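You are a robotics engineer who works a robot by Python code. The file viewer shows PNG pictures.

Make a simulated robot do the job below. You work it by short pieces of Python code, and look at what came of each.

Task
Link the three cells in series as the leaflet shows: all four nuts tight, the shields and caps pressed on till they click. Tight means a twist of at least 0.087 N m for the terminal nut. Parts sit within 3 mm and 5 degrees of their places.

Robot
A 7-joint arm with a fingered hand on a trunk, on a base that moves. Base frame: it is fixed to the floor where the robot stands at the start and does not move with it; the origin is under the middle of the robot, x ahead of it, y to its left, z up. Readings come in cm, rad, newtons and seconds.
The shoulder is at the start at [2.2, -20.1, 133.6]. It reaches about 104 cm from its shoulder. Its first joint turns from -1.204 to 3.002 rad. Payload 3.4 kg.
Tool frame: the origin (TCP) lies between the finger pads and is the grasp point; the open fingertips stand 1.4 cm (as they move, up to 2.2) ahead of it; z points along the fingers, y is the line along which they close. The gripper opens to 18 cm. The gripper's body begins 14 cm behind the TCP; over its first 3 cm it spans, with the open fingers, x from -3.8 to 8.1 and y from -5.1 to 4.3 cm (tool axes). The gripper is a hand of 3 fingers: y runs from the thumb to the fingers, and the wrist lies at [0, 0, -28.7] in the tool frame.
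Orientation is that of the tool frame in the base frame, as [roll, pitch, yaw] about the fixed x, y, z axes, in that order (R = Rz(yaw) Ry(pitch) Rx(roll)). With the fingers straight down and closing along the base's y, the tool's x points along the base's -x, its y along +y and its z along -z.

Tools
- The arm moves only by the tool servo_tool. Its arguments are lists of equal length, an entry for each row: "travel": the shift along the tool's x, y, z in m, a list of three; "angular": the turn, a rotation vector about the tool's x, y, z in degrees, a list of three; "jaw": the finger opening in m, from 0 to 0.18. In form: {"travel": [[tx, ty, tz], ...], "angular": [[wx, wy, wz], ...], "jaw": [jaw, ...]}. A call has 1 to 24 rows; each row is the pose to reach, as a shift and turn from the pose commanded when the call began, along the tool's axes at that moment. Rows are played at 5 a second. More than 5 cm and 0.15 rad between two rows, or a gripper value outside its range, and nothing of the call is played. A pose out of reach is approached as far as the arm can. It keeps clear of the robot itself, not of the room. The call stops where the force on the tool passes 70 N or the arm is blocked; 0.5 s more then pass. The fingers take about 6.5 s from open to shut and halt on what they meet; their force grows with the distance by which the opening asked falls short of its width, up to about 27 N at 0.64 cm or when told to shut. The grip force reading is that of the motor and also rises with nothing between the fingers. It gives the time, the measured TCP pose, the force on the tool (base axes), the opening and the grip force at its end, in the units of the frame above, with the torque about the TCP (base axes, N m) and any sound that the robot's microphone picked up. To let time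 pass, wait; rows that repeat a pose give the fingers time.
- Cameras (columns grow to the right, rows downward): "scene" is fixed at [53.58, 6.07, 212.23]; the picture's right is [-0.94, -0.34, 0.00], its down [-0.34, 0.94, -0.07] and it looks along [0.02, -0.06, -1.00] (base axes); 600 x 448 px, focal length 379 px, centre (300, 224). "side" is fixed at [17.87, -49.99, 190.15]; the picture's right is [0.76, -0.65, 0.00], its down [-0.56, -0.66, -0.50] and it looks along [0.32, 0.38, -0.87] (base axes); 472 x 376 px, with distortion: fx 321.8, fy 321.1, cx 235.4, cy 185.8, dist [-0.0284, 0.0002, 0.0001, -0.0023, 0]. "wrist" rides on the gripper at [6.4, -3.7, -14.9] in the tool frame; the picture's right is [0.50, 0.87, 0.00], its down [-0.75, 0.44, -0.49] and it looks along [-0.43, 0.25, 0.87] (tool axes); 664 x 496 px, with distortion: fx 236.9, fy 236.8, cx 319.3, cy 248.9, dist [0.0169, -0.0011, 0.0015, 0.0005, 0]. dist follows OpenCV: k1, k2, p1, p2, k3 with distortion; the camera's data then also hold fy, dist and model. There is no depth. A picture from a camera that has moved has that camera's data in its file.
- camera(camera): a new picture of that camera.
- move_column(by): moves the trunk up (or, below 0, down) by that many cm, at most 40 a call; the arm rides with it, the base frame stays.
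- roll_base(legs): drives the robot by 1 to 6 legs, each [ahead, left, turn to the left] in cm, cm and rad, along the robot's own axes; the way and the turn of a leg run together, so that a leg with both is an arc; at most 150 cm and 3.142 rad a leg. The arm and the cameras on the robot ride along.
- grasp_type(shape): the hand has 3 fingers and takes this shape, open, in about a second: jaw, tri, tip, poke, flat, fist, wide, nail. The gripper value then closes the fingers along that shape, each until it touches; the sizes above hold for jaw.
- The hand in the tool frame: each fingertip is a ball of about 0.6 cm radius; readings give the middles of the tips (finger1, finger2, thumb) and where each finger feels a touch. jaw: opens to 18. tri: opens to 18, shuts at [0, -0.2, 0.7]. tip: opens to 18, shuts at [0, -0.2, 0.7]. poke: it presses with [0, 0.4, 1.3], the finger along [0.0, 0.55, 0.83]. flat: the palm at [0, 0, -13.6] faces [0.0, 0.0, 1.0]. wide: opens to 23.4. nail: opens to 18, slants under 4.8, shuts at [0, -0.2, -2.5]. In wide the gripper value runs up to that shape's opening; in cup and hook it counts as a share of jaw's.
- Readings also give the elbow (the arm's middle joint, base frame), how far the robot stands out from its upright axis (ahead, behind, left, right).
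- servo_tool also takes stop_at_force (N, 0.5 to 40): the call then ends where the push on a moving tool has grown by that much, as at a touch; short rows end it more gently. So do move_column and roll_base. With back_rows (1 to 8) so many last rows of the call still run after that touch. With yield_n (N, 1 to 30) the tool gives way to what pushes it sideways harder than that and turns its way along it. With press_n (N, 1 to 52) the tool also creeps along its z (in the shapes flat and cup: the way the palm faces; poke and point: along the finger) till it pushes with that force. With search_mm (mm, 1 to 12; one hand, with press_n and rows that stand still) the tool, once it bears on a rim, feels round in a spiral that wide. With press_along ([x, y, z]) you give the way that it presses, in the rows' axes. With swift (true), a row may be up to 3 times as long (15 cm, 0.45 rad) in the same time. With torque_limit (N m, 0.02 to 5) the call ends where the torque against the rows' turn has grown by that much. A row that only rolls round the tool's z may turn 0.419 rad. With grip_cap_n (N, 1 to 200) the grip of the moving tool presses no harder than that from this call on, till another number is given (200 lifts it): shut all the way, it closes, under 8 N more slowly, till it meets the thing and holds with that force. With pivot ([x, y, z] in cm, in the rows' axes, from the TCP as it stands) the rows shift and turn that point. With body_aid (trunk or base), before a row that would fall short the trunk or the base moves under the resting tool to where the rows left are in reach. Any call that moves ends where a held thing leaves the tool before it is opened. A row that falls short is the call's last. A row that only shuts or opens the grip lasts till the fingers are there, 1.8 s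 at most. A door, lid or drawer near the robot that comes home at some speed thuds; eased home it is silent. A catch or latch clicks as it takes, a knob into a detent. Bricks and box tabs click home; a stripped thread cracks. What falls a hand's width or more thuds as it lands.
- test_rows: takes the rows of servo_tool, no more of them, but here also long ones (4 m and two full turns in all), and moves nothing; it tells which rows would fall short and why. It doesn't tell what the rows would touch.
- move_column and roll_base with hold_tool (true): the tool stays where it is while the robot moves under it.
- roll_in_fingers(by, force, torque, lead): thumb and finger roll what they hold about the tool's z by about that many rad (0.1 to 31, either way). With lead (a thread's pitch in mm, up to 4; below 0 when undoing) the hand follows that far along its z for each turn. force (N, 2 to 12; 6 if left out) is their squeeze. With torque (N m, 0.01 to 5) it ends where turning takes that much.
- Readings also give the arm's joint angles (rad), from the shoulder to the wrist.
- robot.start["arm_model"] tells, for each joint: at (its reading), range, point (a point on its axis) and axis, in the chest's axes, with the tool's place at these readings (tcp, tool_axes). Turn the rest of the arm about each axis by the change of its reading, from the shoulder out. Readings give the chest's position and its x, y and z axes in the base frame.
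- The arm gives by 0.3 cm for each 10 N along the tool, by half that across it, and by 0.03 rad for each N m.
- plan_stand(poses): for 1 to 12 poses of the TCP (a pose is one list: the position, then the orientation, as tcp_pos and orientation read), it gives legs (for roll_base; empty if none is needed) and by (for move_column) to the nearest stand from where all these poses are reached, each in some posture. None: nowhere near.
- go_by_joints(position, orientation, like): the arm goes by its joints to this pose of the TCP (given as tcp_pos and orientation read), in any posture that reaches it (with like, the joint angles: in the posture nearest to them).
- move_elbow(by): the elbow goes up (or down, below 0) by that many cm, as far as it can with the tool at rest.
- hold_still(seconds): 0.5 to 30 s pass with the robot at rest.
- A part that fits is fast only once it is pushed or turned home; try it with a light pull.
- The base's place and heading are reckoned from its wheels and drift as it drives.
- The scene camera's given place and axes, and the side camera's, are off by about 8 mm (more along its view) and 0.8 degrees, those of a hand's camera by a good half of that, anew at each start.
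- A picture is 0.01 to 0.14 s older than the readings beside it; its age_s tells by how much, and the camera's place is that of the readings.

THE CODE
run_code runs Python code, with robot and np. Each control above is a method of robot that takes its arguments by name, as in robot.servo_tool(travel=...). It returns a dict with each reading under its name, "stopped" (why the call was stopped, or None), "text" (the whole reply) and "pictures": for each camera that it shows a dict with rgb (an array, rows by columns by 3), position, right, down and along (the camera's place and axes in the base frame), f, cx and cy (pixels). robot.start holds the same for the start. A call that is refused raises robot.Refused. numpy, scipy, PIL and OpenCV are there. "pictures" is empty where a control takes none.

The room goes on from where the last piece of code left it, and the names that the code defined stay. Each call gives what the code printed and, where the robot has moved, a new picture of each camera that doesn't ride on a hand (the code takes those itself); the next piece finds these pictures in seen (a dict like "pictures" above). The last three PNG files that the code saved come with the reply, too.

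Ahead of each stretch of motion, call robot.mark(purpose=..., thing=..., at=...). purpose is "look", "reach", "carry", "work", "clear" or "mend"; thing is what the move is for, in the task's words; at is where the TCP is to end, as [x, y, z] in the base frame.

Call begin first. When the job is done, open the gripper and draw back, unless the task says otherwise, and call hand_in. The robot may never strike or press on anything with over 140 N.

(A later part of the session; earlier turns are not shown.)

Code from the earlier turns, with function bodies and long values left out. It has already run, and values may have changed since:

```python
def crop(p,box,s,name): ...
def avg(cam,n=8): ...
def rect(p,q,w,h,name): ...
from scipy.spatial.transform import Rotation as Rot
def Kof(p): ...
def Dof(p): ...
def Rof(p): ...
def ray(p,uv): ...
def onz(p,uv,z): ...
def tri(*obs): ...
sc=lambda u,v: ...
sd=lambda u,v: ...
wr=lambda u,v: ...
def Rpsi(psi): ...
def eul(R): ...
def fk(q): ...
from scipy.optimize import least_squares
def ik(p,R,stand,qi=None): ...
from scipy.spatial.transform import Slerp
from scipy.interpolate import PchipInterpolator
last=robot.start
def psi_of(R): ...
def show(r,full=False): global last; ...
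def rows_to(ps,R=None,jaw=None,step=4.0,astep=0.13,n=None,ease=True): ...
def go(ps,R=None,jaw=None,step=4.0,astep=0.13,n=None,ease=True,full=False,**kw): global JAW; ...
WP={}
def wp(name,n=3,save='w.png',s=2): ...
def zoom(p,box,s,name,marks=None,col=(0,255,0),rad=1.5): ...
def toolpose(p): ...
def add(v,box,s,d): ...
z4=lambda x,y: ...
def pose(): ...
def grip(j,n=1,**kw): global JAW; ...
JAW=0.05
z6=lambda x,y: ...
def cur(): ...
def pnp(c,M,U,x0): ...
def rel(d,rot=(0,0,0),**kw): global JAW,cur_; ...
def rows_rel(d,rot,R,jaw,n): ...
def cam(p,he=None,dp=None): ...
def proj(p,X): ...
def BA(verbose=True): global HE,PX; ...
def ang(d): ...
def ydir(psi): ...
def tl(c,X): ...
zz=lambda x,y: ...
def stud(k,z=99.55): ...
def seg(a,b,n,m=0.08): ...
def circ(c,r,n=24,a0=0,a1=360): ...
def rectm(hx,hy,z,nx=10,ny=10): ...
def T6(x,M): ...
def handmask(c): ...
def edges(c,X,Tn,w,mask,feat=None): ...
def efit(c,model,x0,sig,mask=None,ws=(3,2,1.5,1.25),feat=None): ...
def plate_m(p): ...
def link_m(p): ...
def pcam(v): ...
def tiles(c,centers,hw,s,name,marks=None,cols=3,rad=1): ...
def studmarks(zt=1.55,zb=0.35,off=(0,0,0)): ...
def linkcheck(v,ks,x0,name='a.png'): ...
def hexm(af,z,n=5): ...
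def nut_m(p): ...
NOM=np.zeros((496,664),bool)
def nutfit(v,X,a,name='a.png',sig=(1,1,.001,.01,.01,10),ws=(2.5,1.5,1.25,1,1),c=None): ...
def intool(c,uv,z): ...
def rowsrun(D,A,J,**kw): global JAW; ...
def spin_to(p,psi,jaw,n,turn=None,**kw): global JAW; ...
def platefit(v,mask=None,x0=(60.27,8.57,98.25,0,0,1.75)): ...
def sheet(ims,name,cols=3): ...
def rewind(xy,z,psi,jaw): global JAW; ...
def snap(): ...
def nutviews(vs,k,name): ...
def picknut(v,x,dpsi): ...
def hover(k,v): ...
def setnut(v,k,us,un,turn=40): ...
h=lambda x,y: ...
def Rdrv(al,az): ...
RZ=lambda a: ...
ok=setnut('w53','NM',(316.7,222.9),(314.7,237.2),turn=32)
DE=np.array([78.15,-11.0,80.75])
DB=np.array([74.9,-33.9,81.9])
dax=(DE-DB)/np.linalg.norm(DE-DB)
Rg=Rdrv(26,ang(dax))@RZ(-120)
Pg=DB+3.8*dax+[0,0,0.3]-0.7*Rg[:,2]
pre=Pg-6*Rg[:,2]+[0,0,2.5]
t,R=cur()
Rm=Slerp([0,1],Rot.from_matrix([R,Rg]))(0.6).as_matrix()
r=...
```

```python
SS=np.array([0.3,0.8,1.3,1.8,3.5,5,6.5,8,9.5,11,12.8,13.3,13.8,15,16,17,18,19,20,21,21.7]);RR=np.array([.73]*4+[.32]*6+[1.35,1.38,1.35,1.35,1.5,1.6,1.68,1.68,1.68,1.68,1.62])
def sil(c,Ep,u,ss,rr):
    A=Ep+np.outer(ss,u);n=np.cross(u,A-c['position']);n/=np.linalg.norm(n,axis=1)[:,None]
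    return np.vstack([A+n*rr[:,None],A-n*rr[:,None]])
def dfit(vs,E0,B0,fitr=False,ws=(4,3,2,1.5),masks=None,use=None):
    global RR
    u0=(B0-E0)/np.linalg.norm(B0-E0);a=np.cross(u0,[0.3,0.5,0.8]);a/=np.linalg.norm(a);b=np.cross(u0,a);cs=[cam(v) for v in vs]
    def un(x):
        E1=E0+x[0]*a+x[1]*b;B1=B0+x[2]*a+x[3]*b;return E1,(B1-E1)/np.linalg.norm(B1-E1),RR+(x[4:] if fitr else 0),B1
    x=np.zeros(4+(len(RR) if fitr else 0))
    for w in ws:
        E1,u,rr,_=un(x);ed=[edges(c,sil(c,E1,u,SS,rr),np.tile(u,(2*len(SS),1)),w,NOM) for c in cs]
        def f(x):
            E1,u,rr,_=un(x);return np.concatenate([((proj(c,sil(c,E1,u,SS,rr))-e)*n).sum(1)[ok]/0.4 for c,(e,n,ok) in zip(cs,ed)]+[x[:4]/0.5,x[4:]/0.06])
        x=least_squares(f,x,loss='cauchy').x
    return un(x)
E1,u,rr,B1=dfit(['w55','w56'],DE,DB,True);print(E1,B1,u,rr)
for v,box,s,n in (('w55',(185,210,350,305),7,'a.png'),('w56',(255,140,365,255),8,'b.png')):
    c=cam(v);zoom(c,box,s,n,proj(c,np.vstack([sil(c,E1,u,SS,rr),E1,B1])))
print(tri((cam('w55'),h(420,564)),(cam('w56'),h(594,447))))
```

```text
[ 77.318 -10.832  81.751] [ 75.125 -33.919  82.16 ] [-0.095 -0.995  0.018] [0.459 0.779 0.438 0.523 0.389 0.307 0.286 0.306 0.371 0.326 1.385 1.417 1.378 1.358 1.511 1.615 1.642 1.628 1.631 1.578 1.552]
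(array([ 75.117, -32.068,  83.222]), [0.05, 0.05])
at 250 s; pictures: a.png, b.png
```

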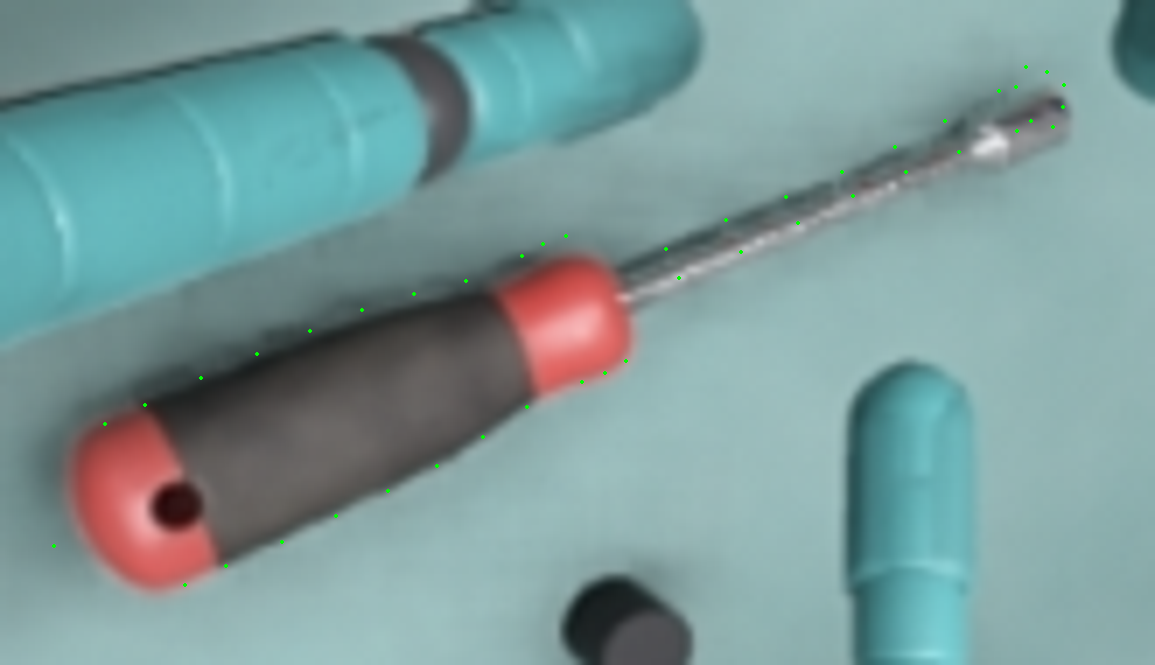

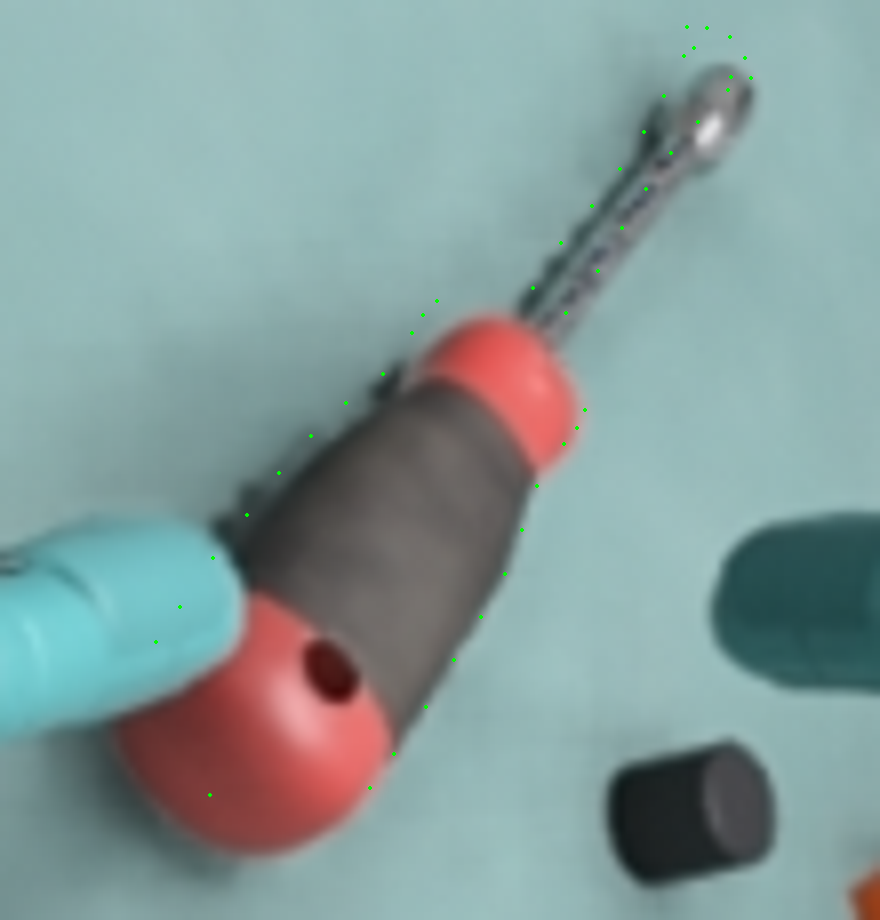

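```python
a5=lambda x,y:(185+x/7,210+y/7);a6=lambda x,y:(255+x/8,140+y/8);c5,c6=cam('w55'),cam('w56')
print(tri((c5,a5(1060,112)),(c6,a6(726,92))),onz(c5,a5(1060,112),80.8),onz(c6,a6(726,92),80.8))
for a,b,z in [((145,407),(218,566),81.62),((300,327),(362,508),81.55),((497,290),(537,399),81.35),((555,260),(595,380),81.3)]:
    A,B=[ray(c5,a5(*q))[1] for q in (a,b)];M=onz(c5,a5(*(np.add(a,b)/2)),z);print(M,np.linalg.norm(A-B)*np.linalg.norm(M-c5['position']))
print(onz(c5,a5(88,530),81.65))
DE=np.array([78.1,-11.1,80.8]);DB=np.array([75.15,-33.6,81.68]);dax=(DE-DB)/np.linalg.norm(DE-DB)
SS=np.array([0.3,0.8,1.3,1.8,3.5,5,6.5,8,9.5,11,12.8,13.3,13.8,14.7,16,17,18,19,20,21,21.7]);RR=np.array([.73]*4+[.3]*6+[1.2,1.25,1.22,1.17,1.38,1.52,1.58,1.57,1.53,1.5,1.42])
for v,box,s,n in (('w55',(185,210,350,305),6,'a.png'),('w56',(255,140,365,255),7,'b.png')):
    c=cam(v);zoom(c,box,s,n,proj(c,np.vstack([sil(c,DE,-dax,SS,RR),DE,DB])))
```

```text
(array([ 78.292, -10.605,  81.001]), [0.04, 0.04]) [ 78.355 -10.462  80.8  ] [ 78.479 -10.15   80.8  ]
[ 75.518 -31.774  81.62 ] 3.1051072588518984
[ 75.773 -29.007  81.55 ] 3.5663418233687265
[ 76.418 -25.236  81.35 ] 2.3170059833744547
[ 76.595 -23.94   81.3  ] 2.57831661104025
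[ 75.38  -33.378  81.65 ]
at 250 s; pictures: a.png, b.png
```

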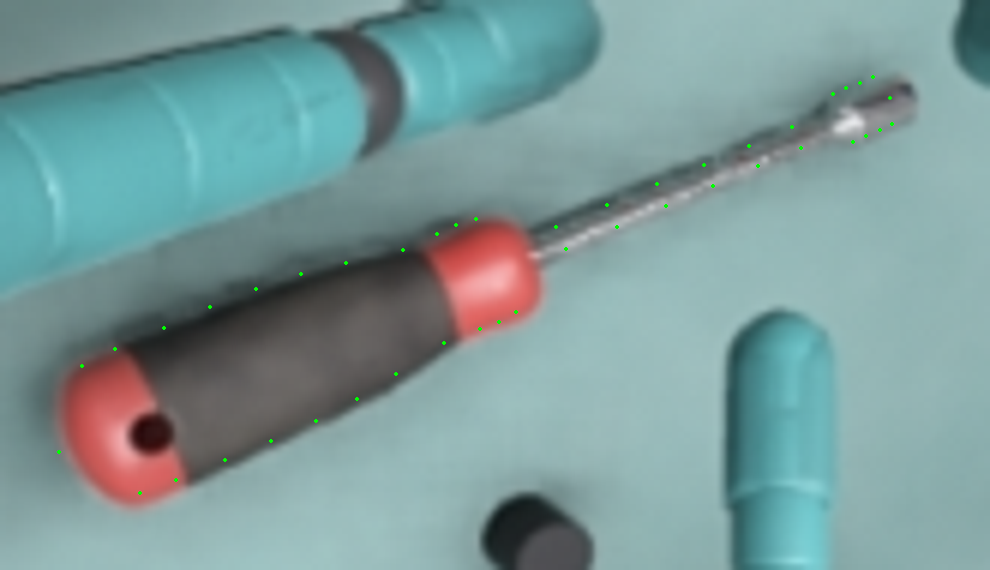

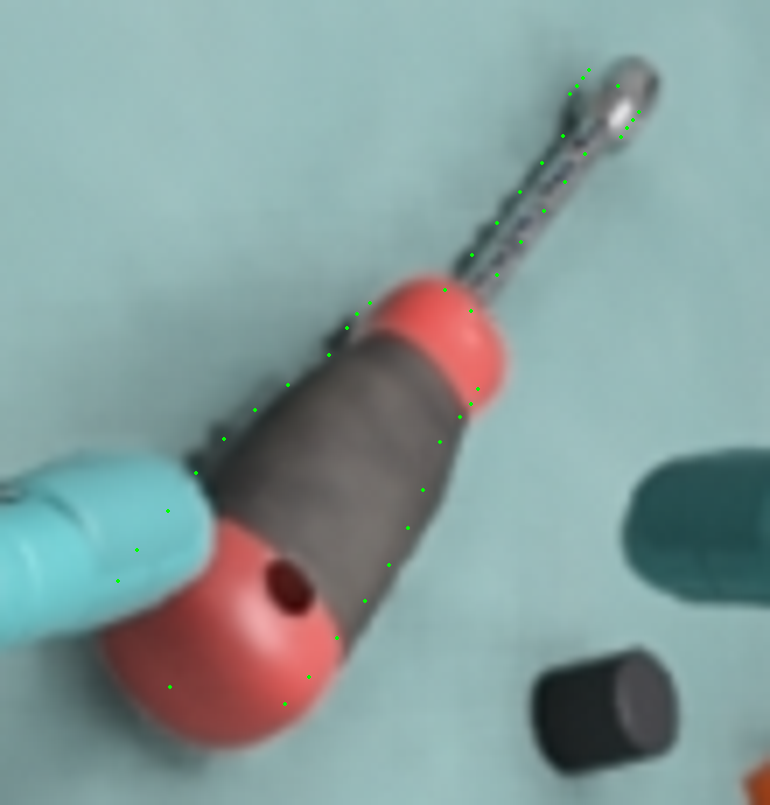

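```python
DE=np.array([78.3,-10.7,81.0]);DB=np.array([75.2,-33.5,81.92]);dax=(DE-DB)/np.linalg.norm(DE-DB);RR[14:]+=0.08
Rg=Rdrv(26,ang(dax))@RZ(-120);Pg=DB+3.9*dax+[0,0,0.33]-0.7*Rg[:,2]
r=go([Pg-2.5*Rg[:,2]+[0,0,1.6],Pg+[0,0,0.6]],Rg,0.05,step=1.0,stop_at_force=3);pose();wp('w57',save=None)
c=cam('w57');zoom(c,(255,140,385,290),7,'b.png',proj(c,np.vstack([sil(c,DE,-dax,SS,RR),DE,DB])));print(Pg,c['T']+c['tips']@c['RT'].T)
```

```text
time: 253.5 | tcp_pos: [75.61, -30.23, 82.97] | orientation: [2.34, -0.891, 2.361] | ft_force: [-0.4, -0.6, 0.3] | torque: [0.0, 0.0, 0.05] | gripper_width: 5.04 | grasp_force: 0.0 | fingertips: [[2.72, 1.52, 0.66], [-2.62, 1.63, 0.84], [-0.04, -3.1, 0.6]] | joint angles: [0.789, 0.972, -1.241, 1.311, 2.522, -0.976, -0.759] | joints allow a turn about the tool's z of: [3.84, -2.443]
pose [ 75.697 -30.165  82.95 ] [ 45.954  51.001 -44.663]
[ 75.641 -30.262  82.401] [[ 75.906 -28.219  85.463]
 [ 78.416 -30.409  81.284]
 [ 73.041 -29.963  81.254]]
at 253 s; pictures: scene, side, b.png
```

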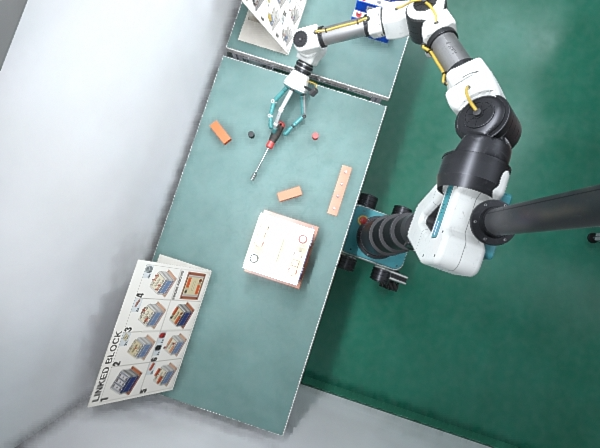

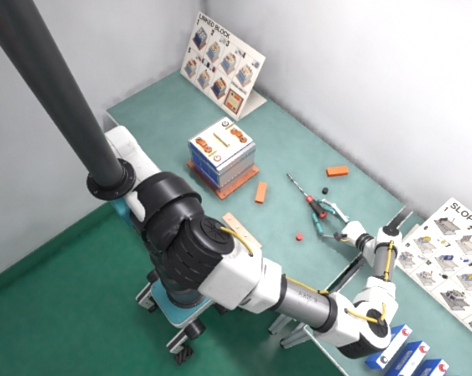

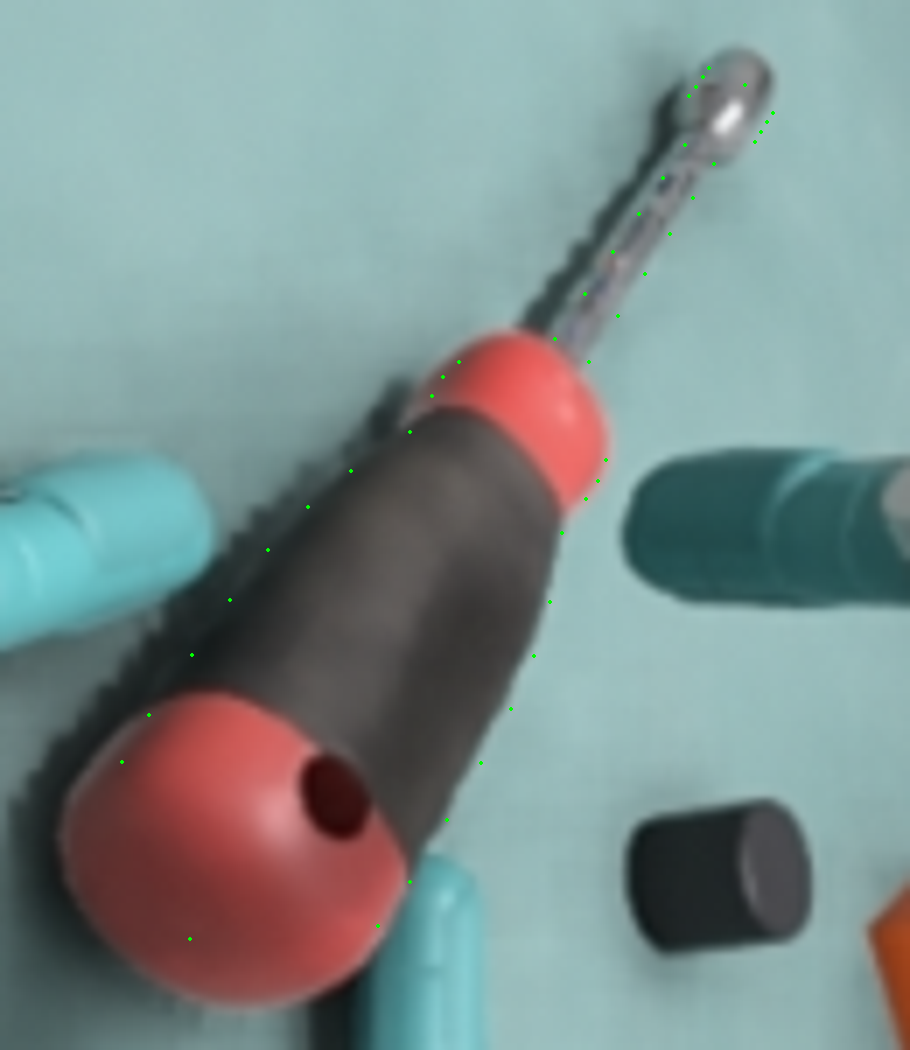

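```python
r=rowsrun([[-0.08,0,-0.2],[-0.1,0,-0.4],[-0.1,0,-0.55],[-0.1,0,-0.65]],[0]*4,0.042,stop_at_force=3);pose()
grip(0.0,1,grip_cap_n=12);pose();wp('w58',save=None);c=cam('w58');zoom(c,(255,140,385,290),6,'a.png',proj(c,np.vstack([sil(c,DE,-dax,SS,RR),DE,DB])))
if 2.6<last['gripper_width']<4:
    robot.mark(purpose='carry',thing='nut driver',at=stud('FR',118).tolist())
    rel([[0,0,0.4],[0,0,1.2],[0,0,2.5],[0,0,4]]);wp('w59',save=None);zoom(WP['w59'],(255,140,385,290),6,'b.png')
```

```text
time: 255.0 | tcp_pos: [75.66, -30.22, 82.32] | orientation: [2.339, -0.892, 2.363] | ft_force: [0.8, 0.2, 0.7] | torque: [0.02, 0.04, -0.01] | gripper_width: 4.07 | grasp_force: 0.0 | fingertips: [[2.26, 1.3, 0.74], [-2.31, 1.41, 0.68], [0.0, -2.78, 0.79]] | joint angles: [0.78, 0.962, -1.236, 1.292, 2.522, -0.983, -0.771] | joints allow a turn about the tool's z of: [3.84, -2.443]
pose [ 75.652 -30.151  82.268] [ 45.884  51.102 -44.665]
time: 257.3 | tcp_pos: [75.68, -30.26, 82.34] | orientation: [2.337, -0.892, 2.363] | ft_force: [-0.8, 1.3, 1.1] | mean force: [0.11, 0.52, 0.58] | torque: [0.03, 0.02, -0.04] | gripper_width: 3.2 | grasp_force: 8.5 | fingertips: [[1.3, 0.69, 0.67], [-1.93, 1.18, 0.64], [0.02, -2.23, 0.63]] | touch: [[1.0, 0.49, 0.79], [-1.59, 0.95, 0.59], [-0.1, -1.94, 0.63]] | joint angles: [0.778, 0.96, -1.234, 1.288, 2.524, -0.988, -0.775] | joints allow a turn about the tool's z of: [3.84, -2.443]
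pose [ 75.665 -30.19   82.287] [ 45.998  51.134 -44.634]
time: 258.6 | tcp_pos: [75.61, -30.19, 86.31] | orientation: [2.347, -0.888, 2.354] | ft_force: [-1.1, 0.2, -1.4] | torque: [-0.06, 0.03, 0.03] | gripper_width: 3.11 | grasp_force: 12.0 | fingertips: [[1.16, 0.56, 0.69], [-1.88, 1.14, 0.7], [0.02, -2.23, 0.63]] | touch: [[0.83, 0.51, 0.72], [-1.6, 0.92, 0.6], [-0.15, -1.94, 0.6]] | joint angles: [0.815, 1.033, -1.23, 1.421, 2.499, -0.955, -0.677] | joints allow a turn about the tool's z of: [3.84, -2.443]
at 259 s; pictures: scene, side, a.png, b.png
```

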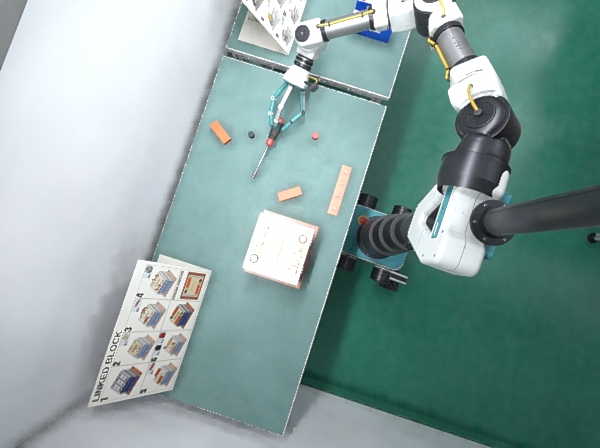

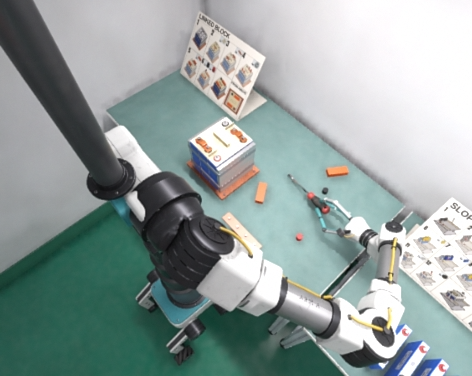

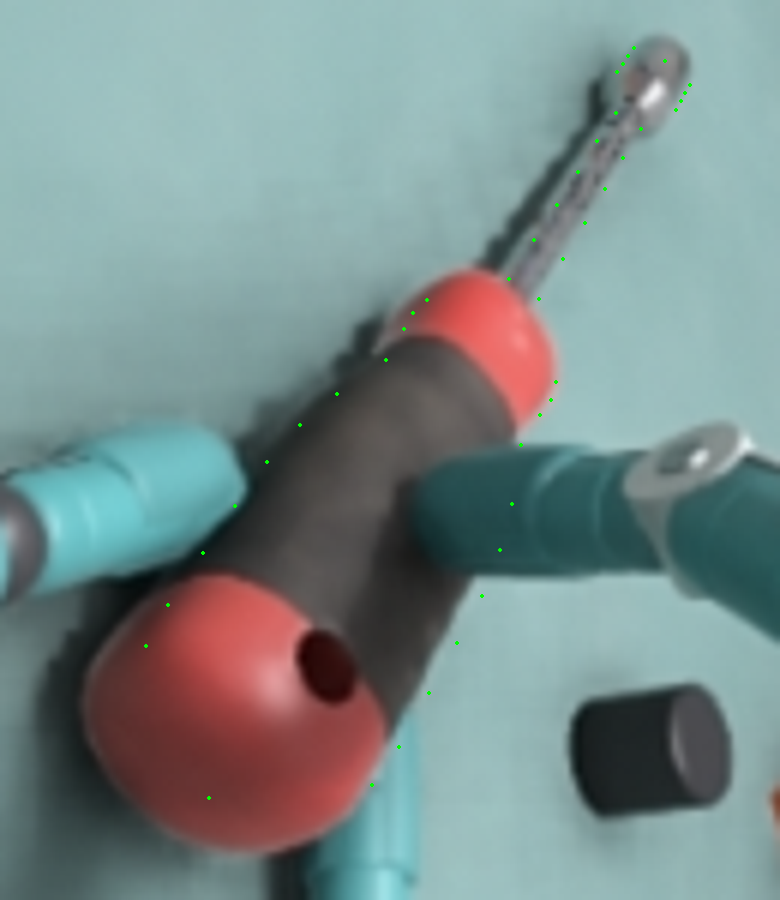

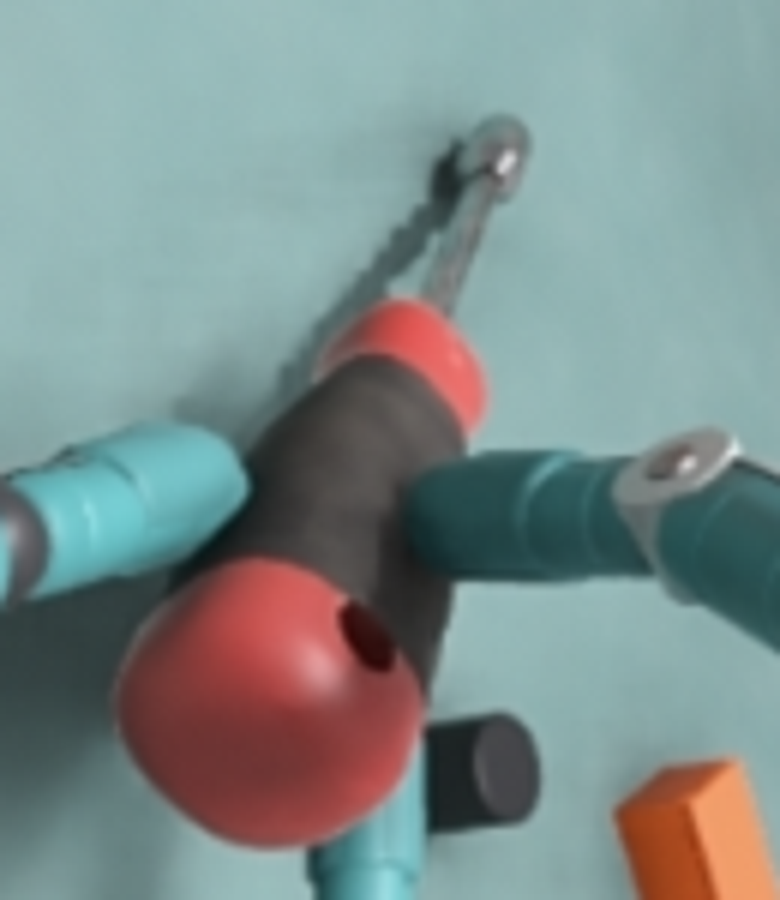

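```python
def follow(Ps,Rs,jaw=None,test=False,**kw):
    global JAW
    t,R=cur();j=JAW if jaw is None else jaw
    rw=dict(travel=((np.array(Ps)-t)@R/100).tolist(),angular=[np.degrees(Rot.from_matrix(R.T@Q).as_rotvec()).tolist() for Q in Rs],jaw=[j]*len(Ps) if np.isscalar(j) else list(j))
    if test: return robot.test_rows(**rw)['text']
    r=robot.servo_tool(**rw,**kw);JAW=rw['jaw'][-1];return show(r)
c=cam('w59');Sk=onz(c,(255+503/6,140+143/6),80.9);print(Sk,np.linalg.norm(Sk-c['T']),tl(c,Sk))
az=ang(Sk-c['T']);Ld=19.8;print(az)
t=c['T'];u=np.array([np.cos(np.radians(az)),np.sin(np.radians(az)),0]);Sk=t+u*np.sqrt(Ld**2-(t[2]-80.9)**2);Sk[2]=80.9
als=[(26,18),(26,21),(27,25),(30,29),(34,34),(39,39),(44,44),(49,49),(54,54),(59,59),(64,64),(68,68),(70,70)]
Rs=[Rdrv(a,az)@RZ(-120) for a,b in als];Ps=[Sk+Ld*(-np.cos(np.radians(b))*u+[0,0,np.sin(np.radians(b))]) for a,b in als]
print(follow(Ps,Rs,test=True));follow(Ps,Rs);pose();wp('w60',save='a.png');zoom(WP['w60'],(255,140,385,290),6,'b.png')
```

```text
[ 78.155 -11.385  80.9  ] 19.748668539833005 [ 3.077  1.749 19.429]
82.3
every row is in reach
fingertips at the last pose, as now bent (base frame): [[77.4, -16.5, 99.3], [79.2, -19.0, 98.5], [75.2, -18.6, 98.6]]
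time: 261.7 | tcp_pos: [77.33, -17.98, 99.49] | orientation: [2.962, -0.299, 1.991] | ft_force: [-0.6, -0.2, 0.1] | torque: [-0.09, 0.0, -0.01] | gripper_width: 3.17 | grasp_force: 11.6 | fingertips: [[1.15, 0.58, 0.73], [-1.9, 1.05, 0.72], [0.02, -2.23, 0.63]] | touch: [[0.78, 0.42, 0.7], [-1.66, 0.81, 0.65], [-0.18, -1.9, 0.59]] | joint angles: [1.487, 0.824, -1.642, 2.005, 1.545, -1.14, 0.775] | joints allow a turn about the tool's z of: [2.094, -3.665]
pose [ 77.286 -18.098  99.457] [ 10.253  17.102 -65.978]
at 262 s; pictures: scene, side, a.png, b.png
```

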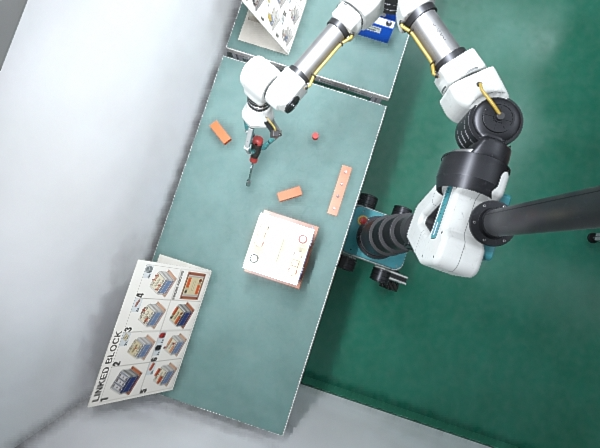

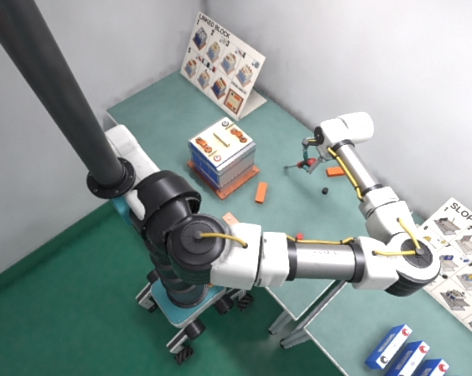

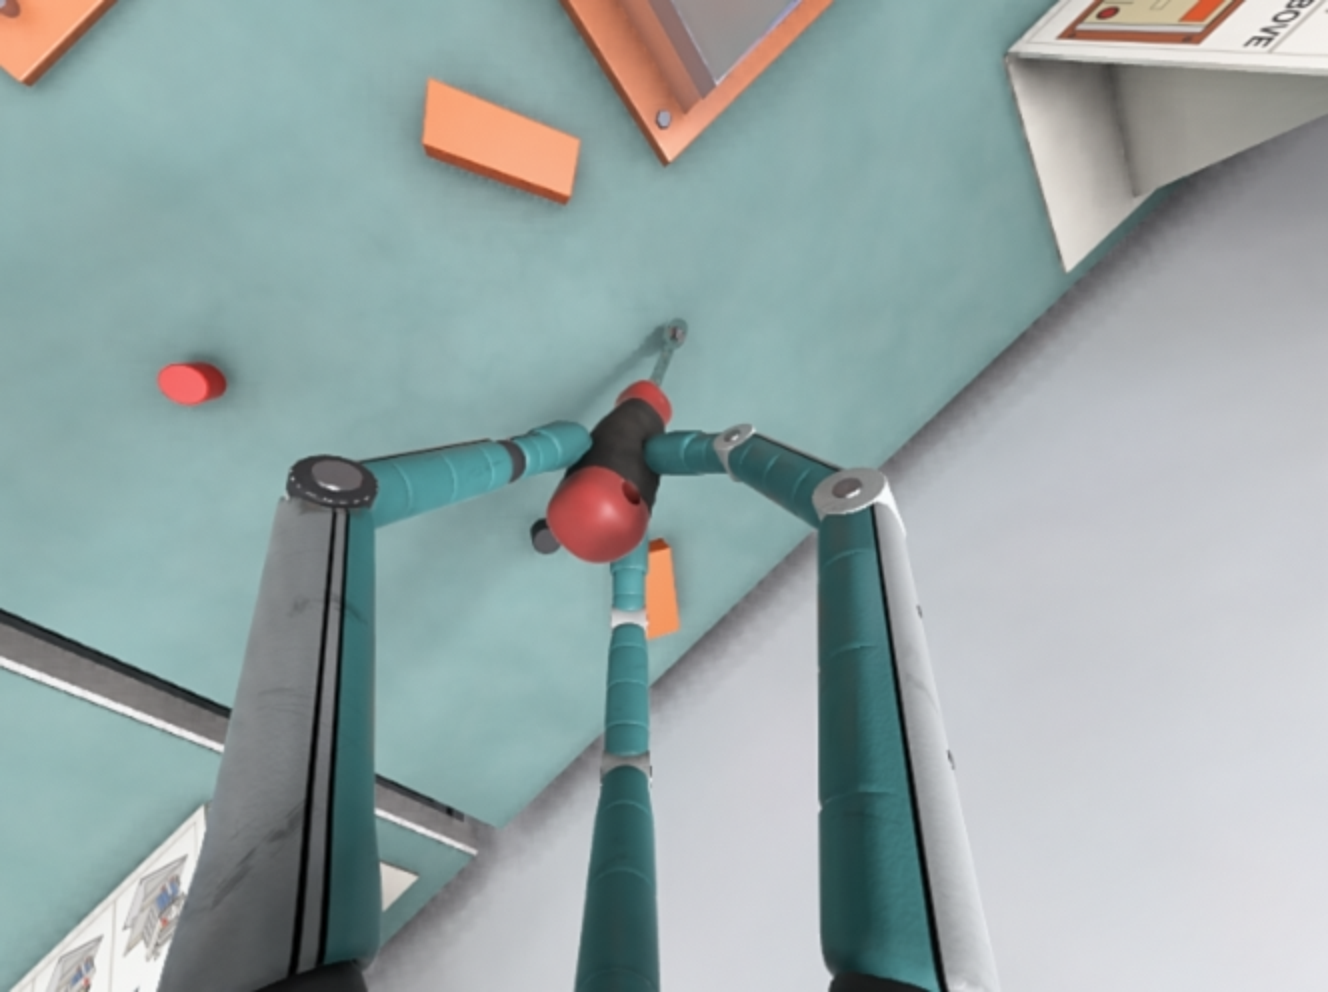

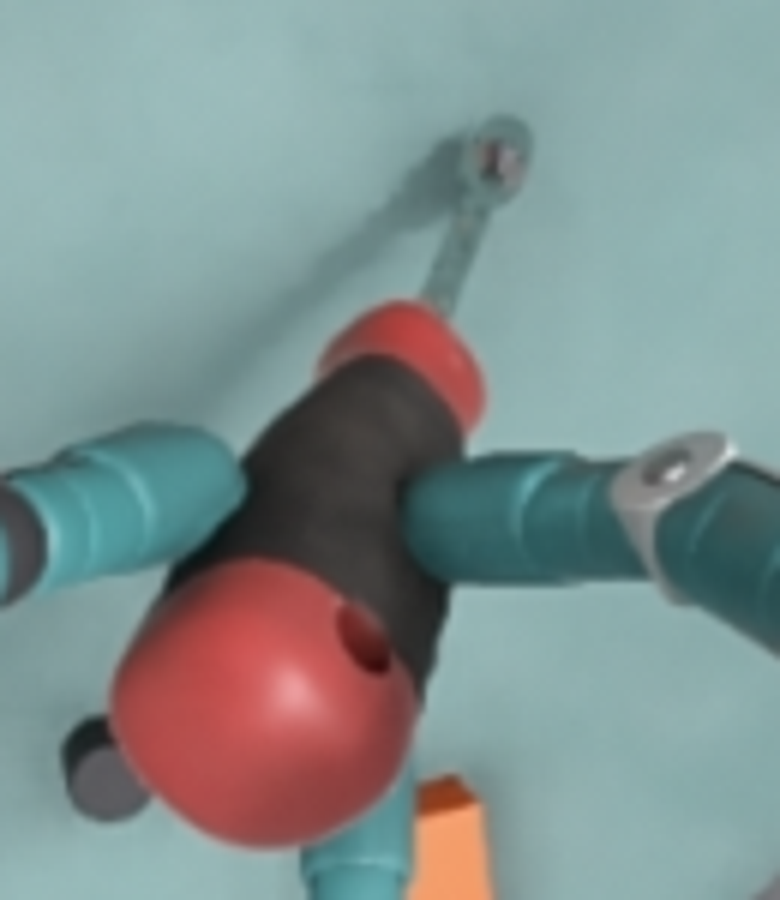

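```python
SK=np.array([3.08,1.75,19.43]);HK=np.array([-0.55,-0.36,0.67])
def Rup(psi):
    d=(SK-HK)/np.linalg.norm(SK-HK);v=np.cross(d,[0,0,1]);return Rpsi(psi)@Rot.from_rotvec(v/max(np.linalg.norm(v),1e-9)*np.arcsin(np.linalg.norm(v))).as_matrix()
def gosock(ps,R1,test=False,jaw=None,step=3.0,astep=0.12,n=None,ease=True,**kw):
    t,R=cur();W=np.vstack([t+R@SK,np.atleast_2d(ps)]);d=np.r_[0,np.cumsum(np.linalg.norm(np.diff(W,axis=0),axis=1)+1e-6)]
    f=PchipInterpolator(d/d[-1],W);rv=Rot.from_matrix(R.T@R1).as_rotvec();m=max(d[-1]/step,np.linalg.norm(rv)/astep)
    if n is None: n=int(np.ceil(m))+(2 if ease and m>1.5 else 0)
    v=np.ones(n)
    if ease and n>=4: v[0]=v[-1]=0.33; v[1]=v[-2]=0.67
    s=np.cumsum(v)/v.sum();Rs=[R@Rot.from_rotvec(rv*a).as_matrix() for a in s];Ps=[f(a)-Q@SK for a,Q in zip(s,Rs)]
    return follow(Ps,Rs,jaw,test,**kw)
BC=np.array([60.15,8.52,0]);BY=1.9
path=[[78,-7.5,95],[74,-3,103.5],[68.5,2,104],stud('FR',102)]
tx=gosock(path,Rup(70),test=True);print(tx)
if tx.startswith('every'):
    gosock(path,Rup(70));pose();wp('w61',6,save='a.png');c=cam('w61');zoom(c,(290,120,390,220),10,'b.png',proj(c,[c['T']+c['RT']@SK,stud('FR',99.83),stud('FM',99.83)]))
```

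```text
every row is in reach
fingertips at the last pose, as now bent (base frame): [[65.1, 2.5, 121.0], [65.6, 5.5, 121.5], [68.1, 2.5, 121.6]]
time: 266.7 | tcp_pos: [65.75, 3.07, 121.92] | orientation: [-3.032, 0.198, -1.918] | ft_force: [-0.2, -0.8, 0.2] | torque: [0.0, 0.0, -0.01] | gripper_width: 3.18 | grasp_force: 12.2 | fingertips: [[1.13, 0.58, 0.68], [-1.9, 1.05, 0.72], [0.02, -2.23, 0.63]] | touch: [[0.8, 0.43, 0.74], [-1.6, 0.86, 0.61], [-0.09, -2.06, 0.62]] | joint angles: [1.855, 0.262, -1.396, 2.079, 1.723, -1.557, -0.939] | joints allow a turn about the tool's z of: [4.014, -1.92]
pose [ 65.794   3.086 121.898] [ -6.252 -11.297  70.159]
at 267 s; pictures: scene, side, a.png, b.png
```

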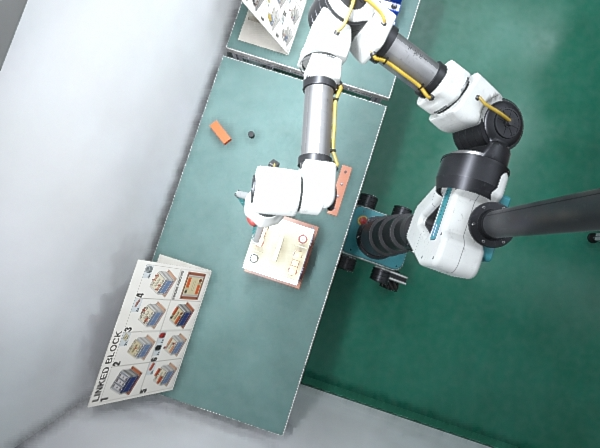

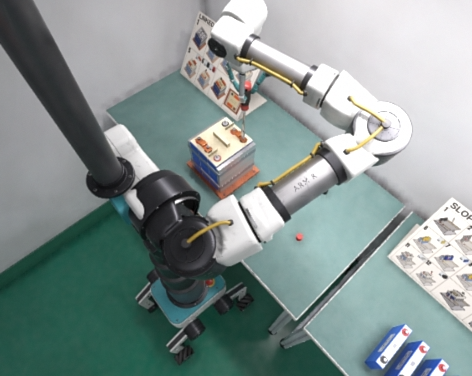

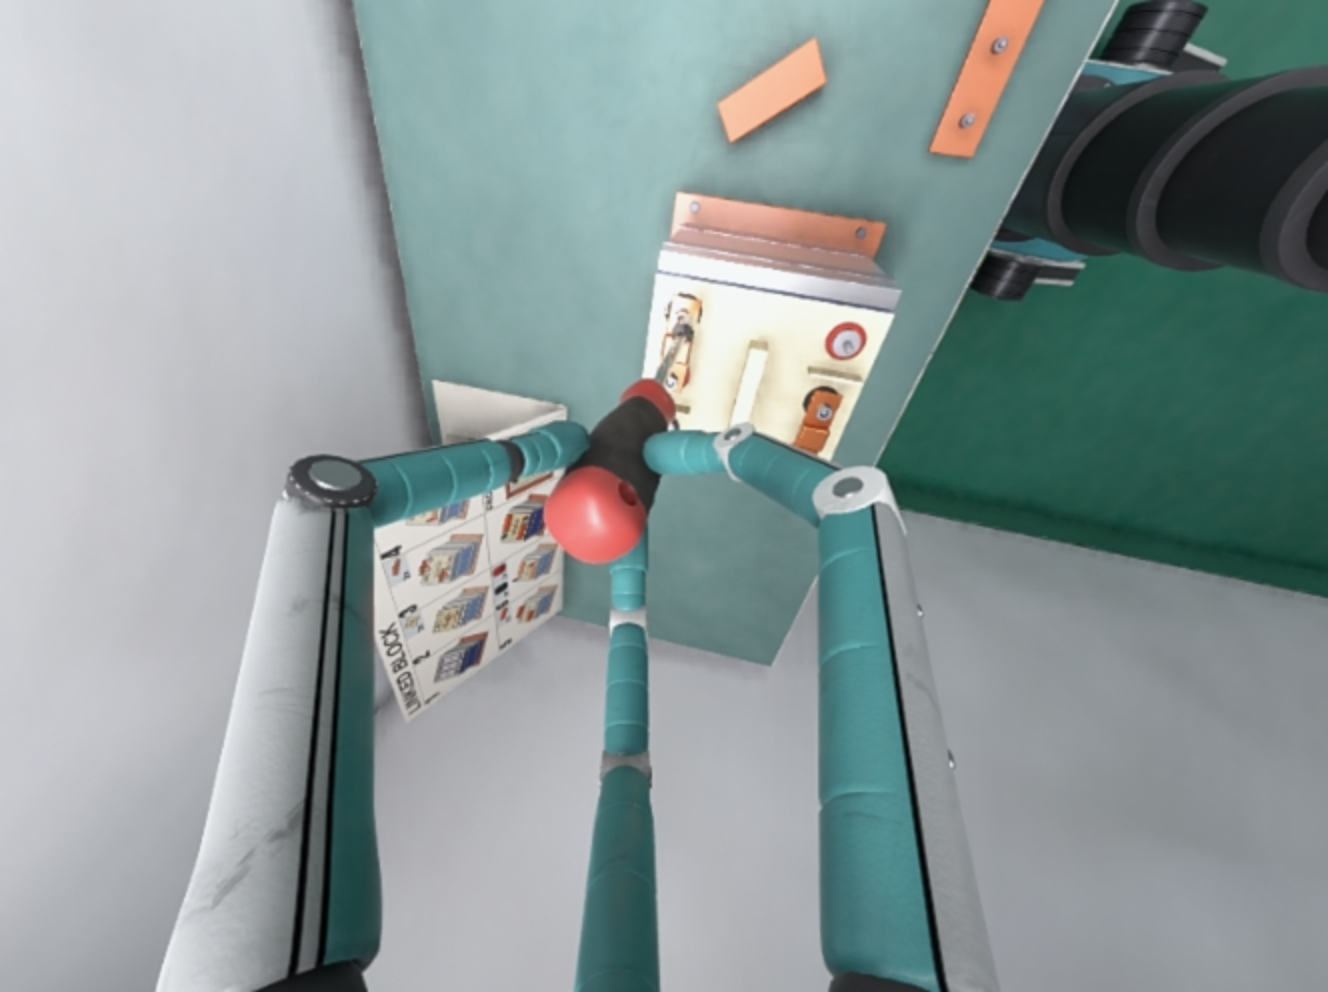

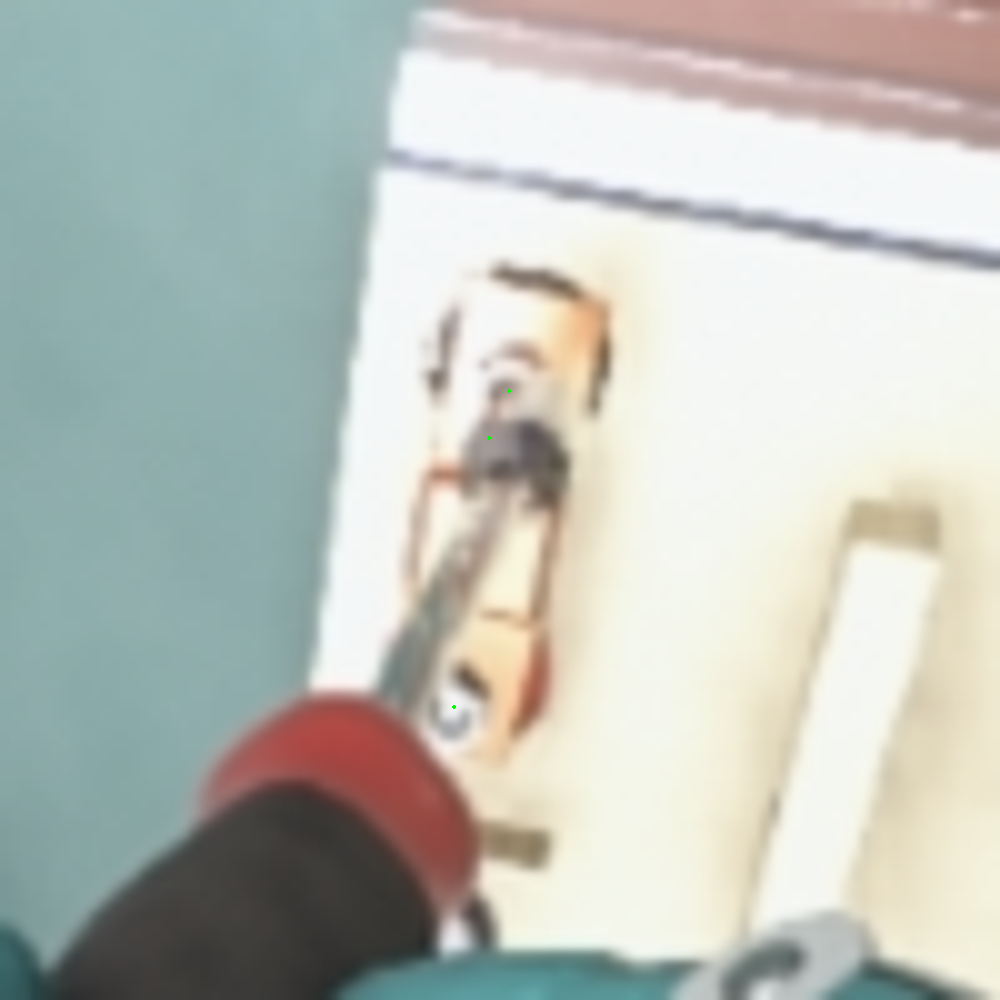

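```python
def sockmarks(c,S=None):
    S=SK if S is None else S
    E_=c['T']+c['RT']@S;u=c['RT']@(HK-S);u/=np.linalg.norm(u);a=np.cross(u,[1,0,0]);a/=np.linalg.norm(a);b=np.cross(u,a);th=np.radians(np.arange(0,360,30))
    ring=lambda s,r:E_+s*u+r*(np.outer(np.cos(th),a)+np.outer(np.sin(th),b))
    return np.vstack([ring(0,0.73),ring(2.1,0.73),sil(c,E_,u,np.array([3.5,5,6.5,8,9.5,11]),np.full(6,0.3))])
def gam(c,g=2.0):
    d=dict(c);d['rgb']=(255*(c['rgb']/255.)**g).astype(np.uint8);return d
c=cam('w61');S1=intool(c,(343.2,162.4),19.3);print(S1)
a=zoom(gam(c),(320,145,360,195),14,None);b=zoom(gam(c),(320,145,360,195),14,None,proj(c,sockmarks(c,S1)));sheet([a,b],'a.png')
sdv=avg('side',6);u=proj(sdv,stud('FR',103))[0];zoom(sdv,(u[0]-25,u[1]-45,u[0]+25,u[1]+25),12,'b.png')
```

```text
[ 3.554  2.152 19.3  ]
at 267 s; pictures: a.png, b.png
```

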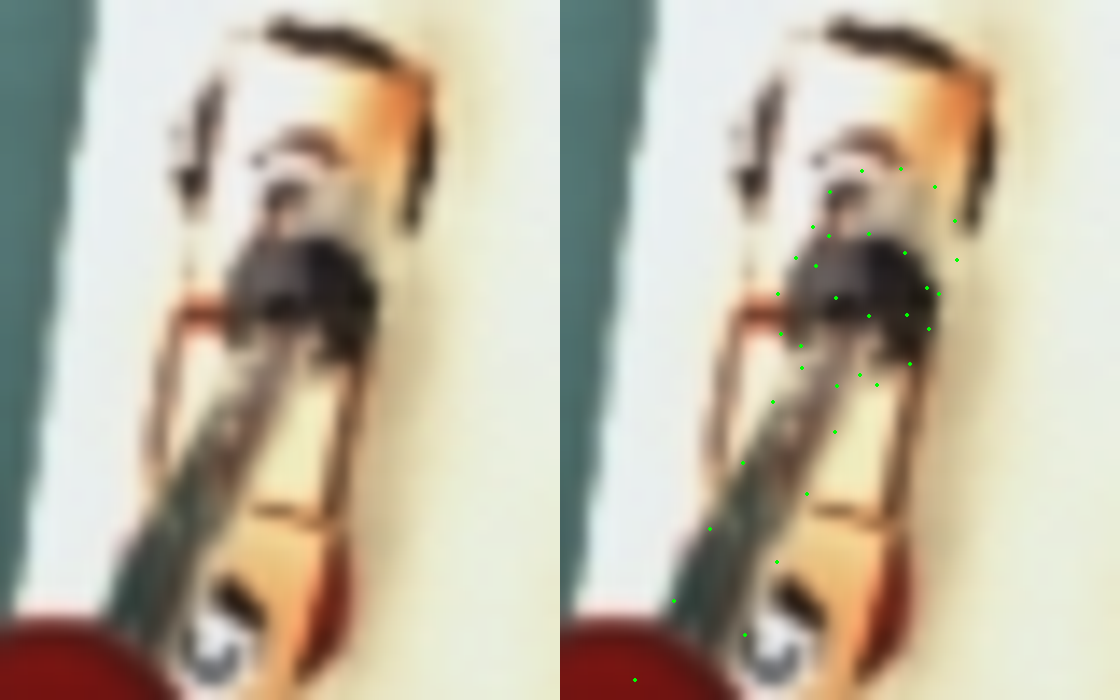

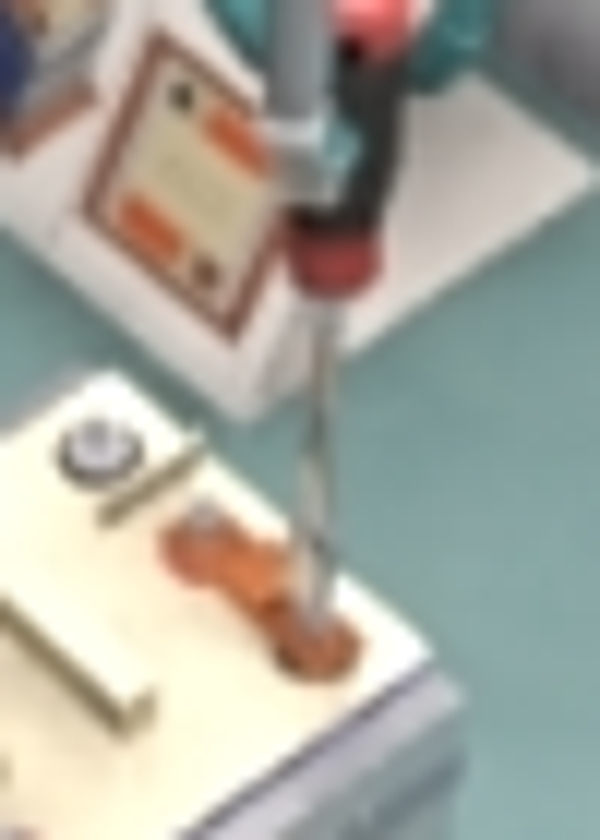

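```python
SK=S1;N=onz(cam('w61'),(340.6,159.7),99.88);print(N)
gosock([N+[0,0,1.5],N+[0,0,0.8]],Rup(70),n=4);pose();wp('w62',6,save=None)
def sockview(v,N,name='a.png'):
    c=cam(v);u=np.round(proj(c,c['T']+c['RT']@SK)[0]);box=(u[0]-20,u[1]-16,u[0]+20,u[1]+38)
    sheet([zoom(gam(c),box,12,None),zoom(gam(c),box,12,None,proj(c,np.vstack([sockmarks(c),N,N+[-0.166,5,0],N-[-0.166,5,0]])))],name);print('box',box,'socket-N',c['T']+c['RT']@SK-N)
sockview('w62',N)
```

```text
[66.431  3.807 99.88 ]
time: 267.9 | tcp_pos: [65.75, 3.39, 120.4] | orientation: [-3.006, 0.215, -1.902] | ft_force: [-0.2, -0.2, -0.4] | torque: [0.0, -0.01, 0.01] | gripper_width: 3.18 | grasp_force: 12.2 | fingertips: [[1.13, 0.58, 0.68], [-1.9, 1.05, 0.72], [0.02, -2.23, 0.63]] | touch: [[0.76, 0.41, 0.65], [-1.6, 0.95, 0.65], [-0.06, -2.07, 0.53]] | joint angles: [1.838, 0.264, -1.422, 2.117, 1.66, -1.534, -0.916] | joints allow a turn about the tool's z of: [4.712, -2.094]
pose [ 65.752   3.393 120.376] [ -7.803 -12.267  71.043]
box (np.float64(323.0), np.float64(146.0), np.float64(363.0), np.float64(200.0)) socket-N [-0.006  0.044  0.771]
at 268 s; pictures: scene, side, a.png
```

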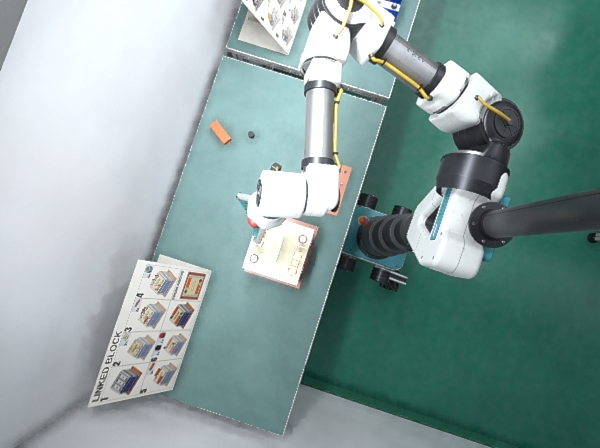

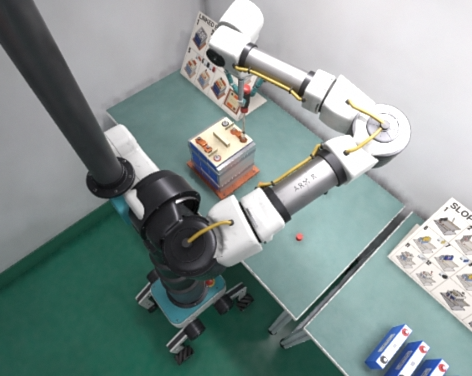

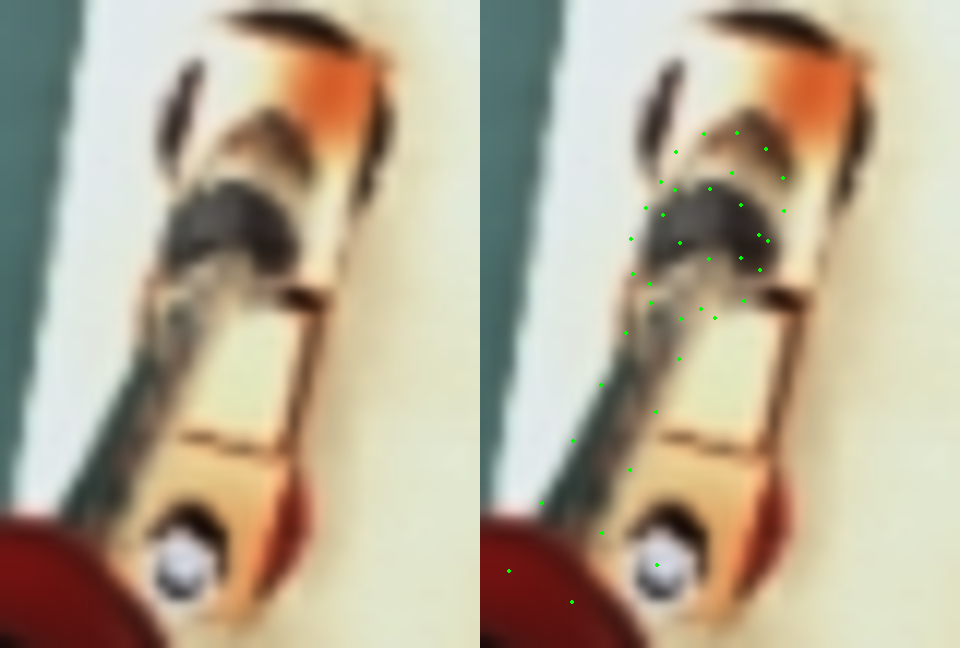

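```python
c=cam('w62');SK=intool(c,proj(c,c['T']+c['RT']@SK)[0]+[1.0,-0.6],19.27);N=onz(c,proj(c,N)[0]+[0.65,0.05],99.88);d=N-(c['T']+c['RT']@SK);print(SK,N,d)
r=rel([[d[0],d[1],-z] for z in (0.15,0.35,0.55,0.75,0.95,1.15,1.35,1.55,1.75,1.95)],stop_at_force=2);t,R=pose();print('socket',t+R@SK);wp('w63',6,save=None);sockview('w63',N)
```

```text
[ 3.692  2.224 19.27 ] [66.34   3.793 99.88 ] [ 0.032  0.049 -0.761]
time: 269.6 | tcp_pos: [65.84, 3.36, 119.82] | orientation: [-3.006, 0.215, -1.902] | ft_force: [0.5, 0.1, 0.8] | torque: [-0.04, 0.01, -0.03] | gripper_width: 3.22 | grasp_force: 11.9 | fingertips: [[1.13, 0.58, 0.68], [-1.9, 1.05, 0.72], [0.02, -2.23, 0.63]] | touch: [[0.8, 0.38, 0.61], [-1.65, 1.0, 0.64], [-0.14, -1.92, 0.57]] | joint angles: [1.827, 0.262, -1.431, 2.117, 1.648, -1.529, -0.915] | joints allow a turn about the tool's z of: [4.712, -2.094] | stopped in row 6: the force on the tool changed by as much as was asked; the commanded pose now lies on the row's line, as far along as the tool got
pose [ 65.873   3.471 119.796] [ -7.831 -12.272  71.022]
socket [ 66.439   3.82  100.061]
box (np.float64(324.0), np.float64(146.0), np.float64(364.0), np.float64(200.0)) socket-N [0.099 0.027 0.181]
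at 270 s; pictures: scene, side, a.png
```

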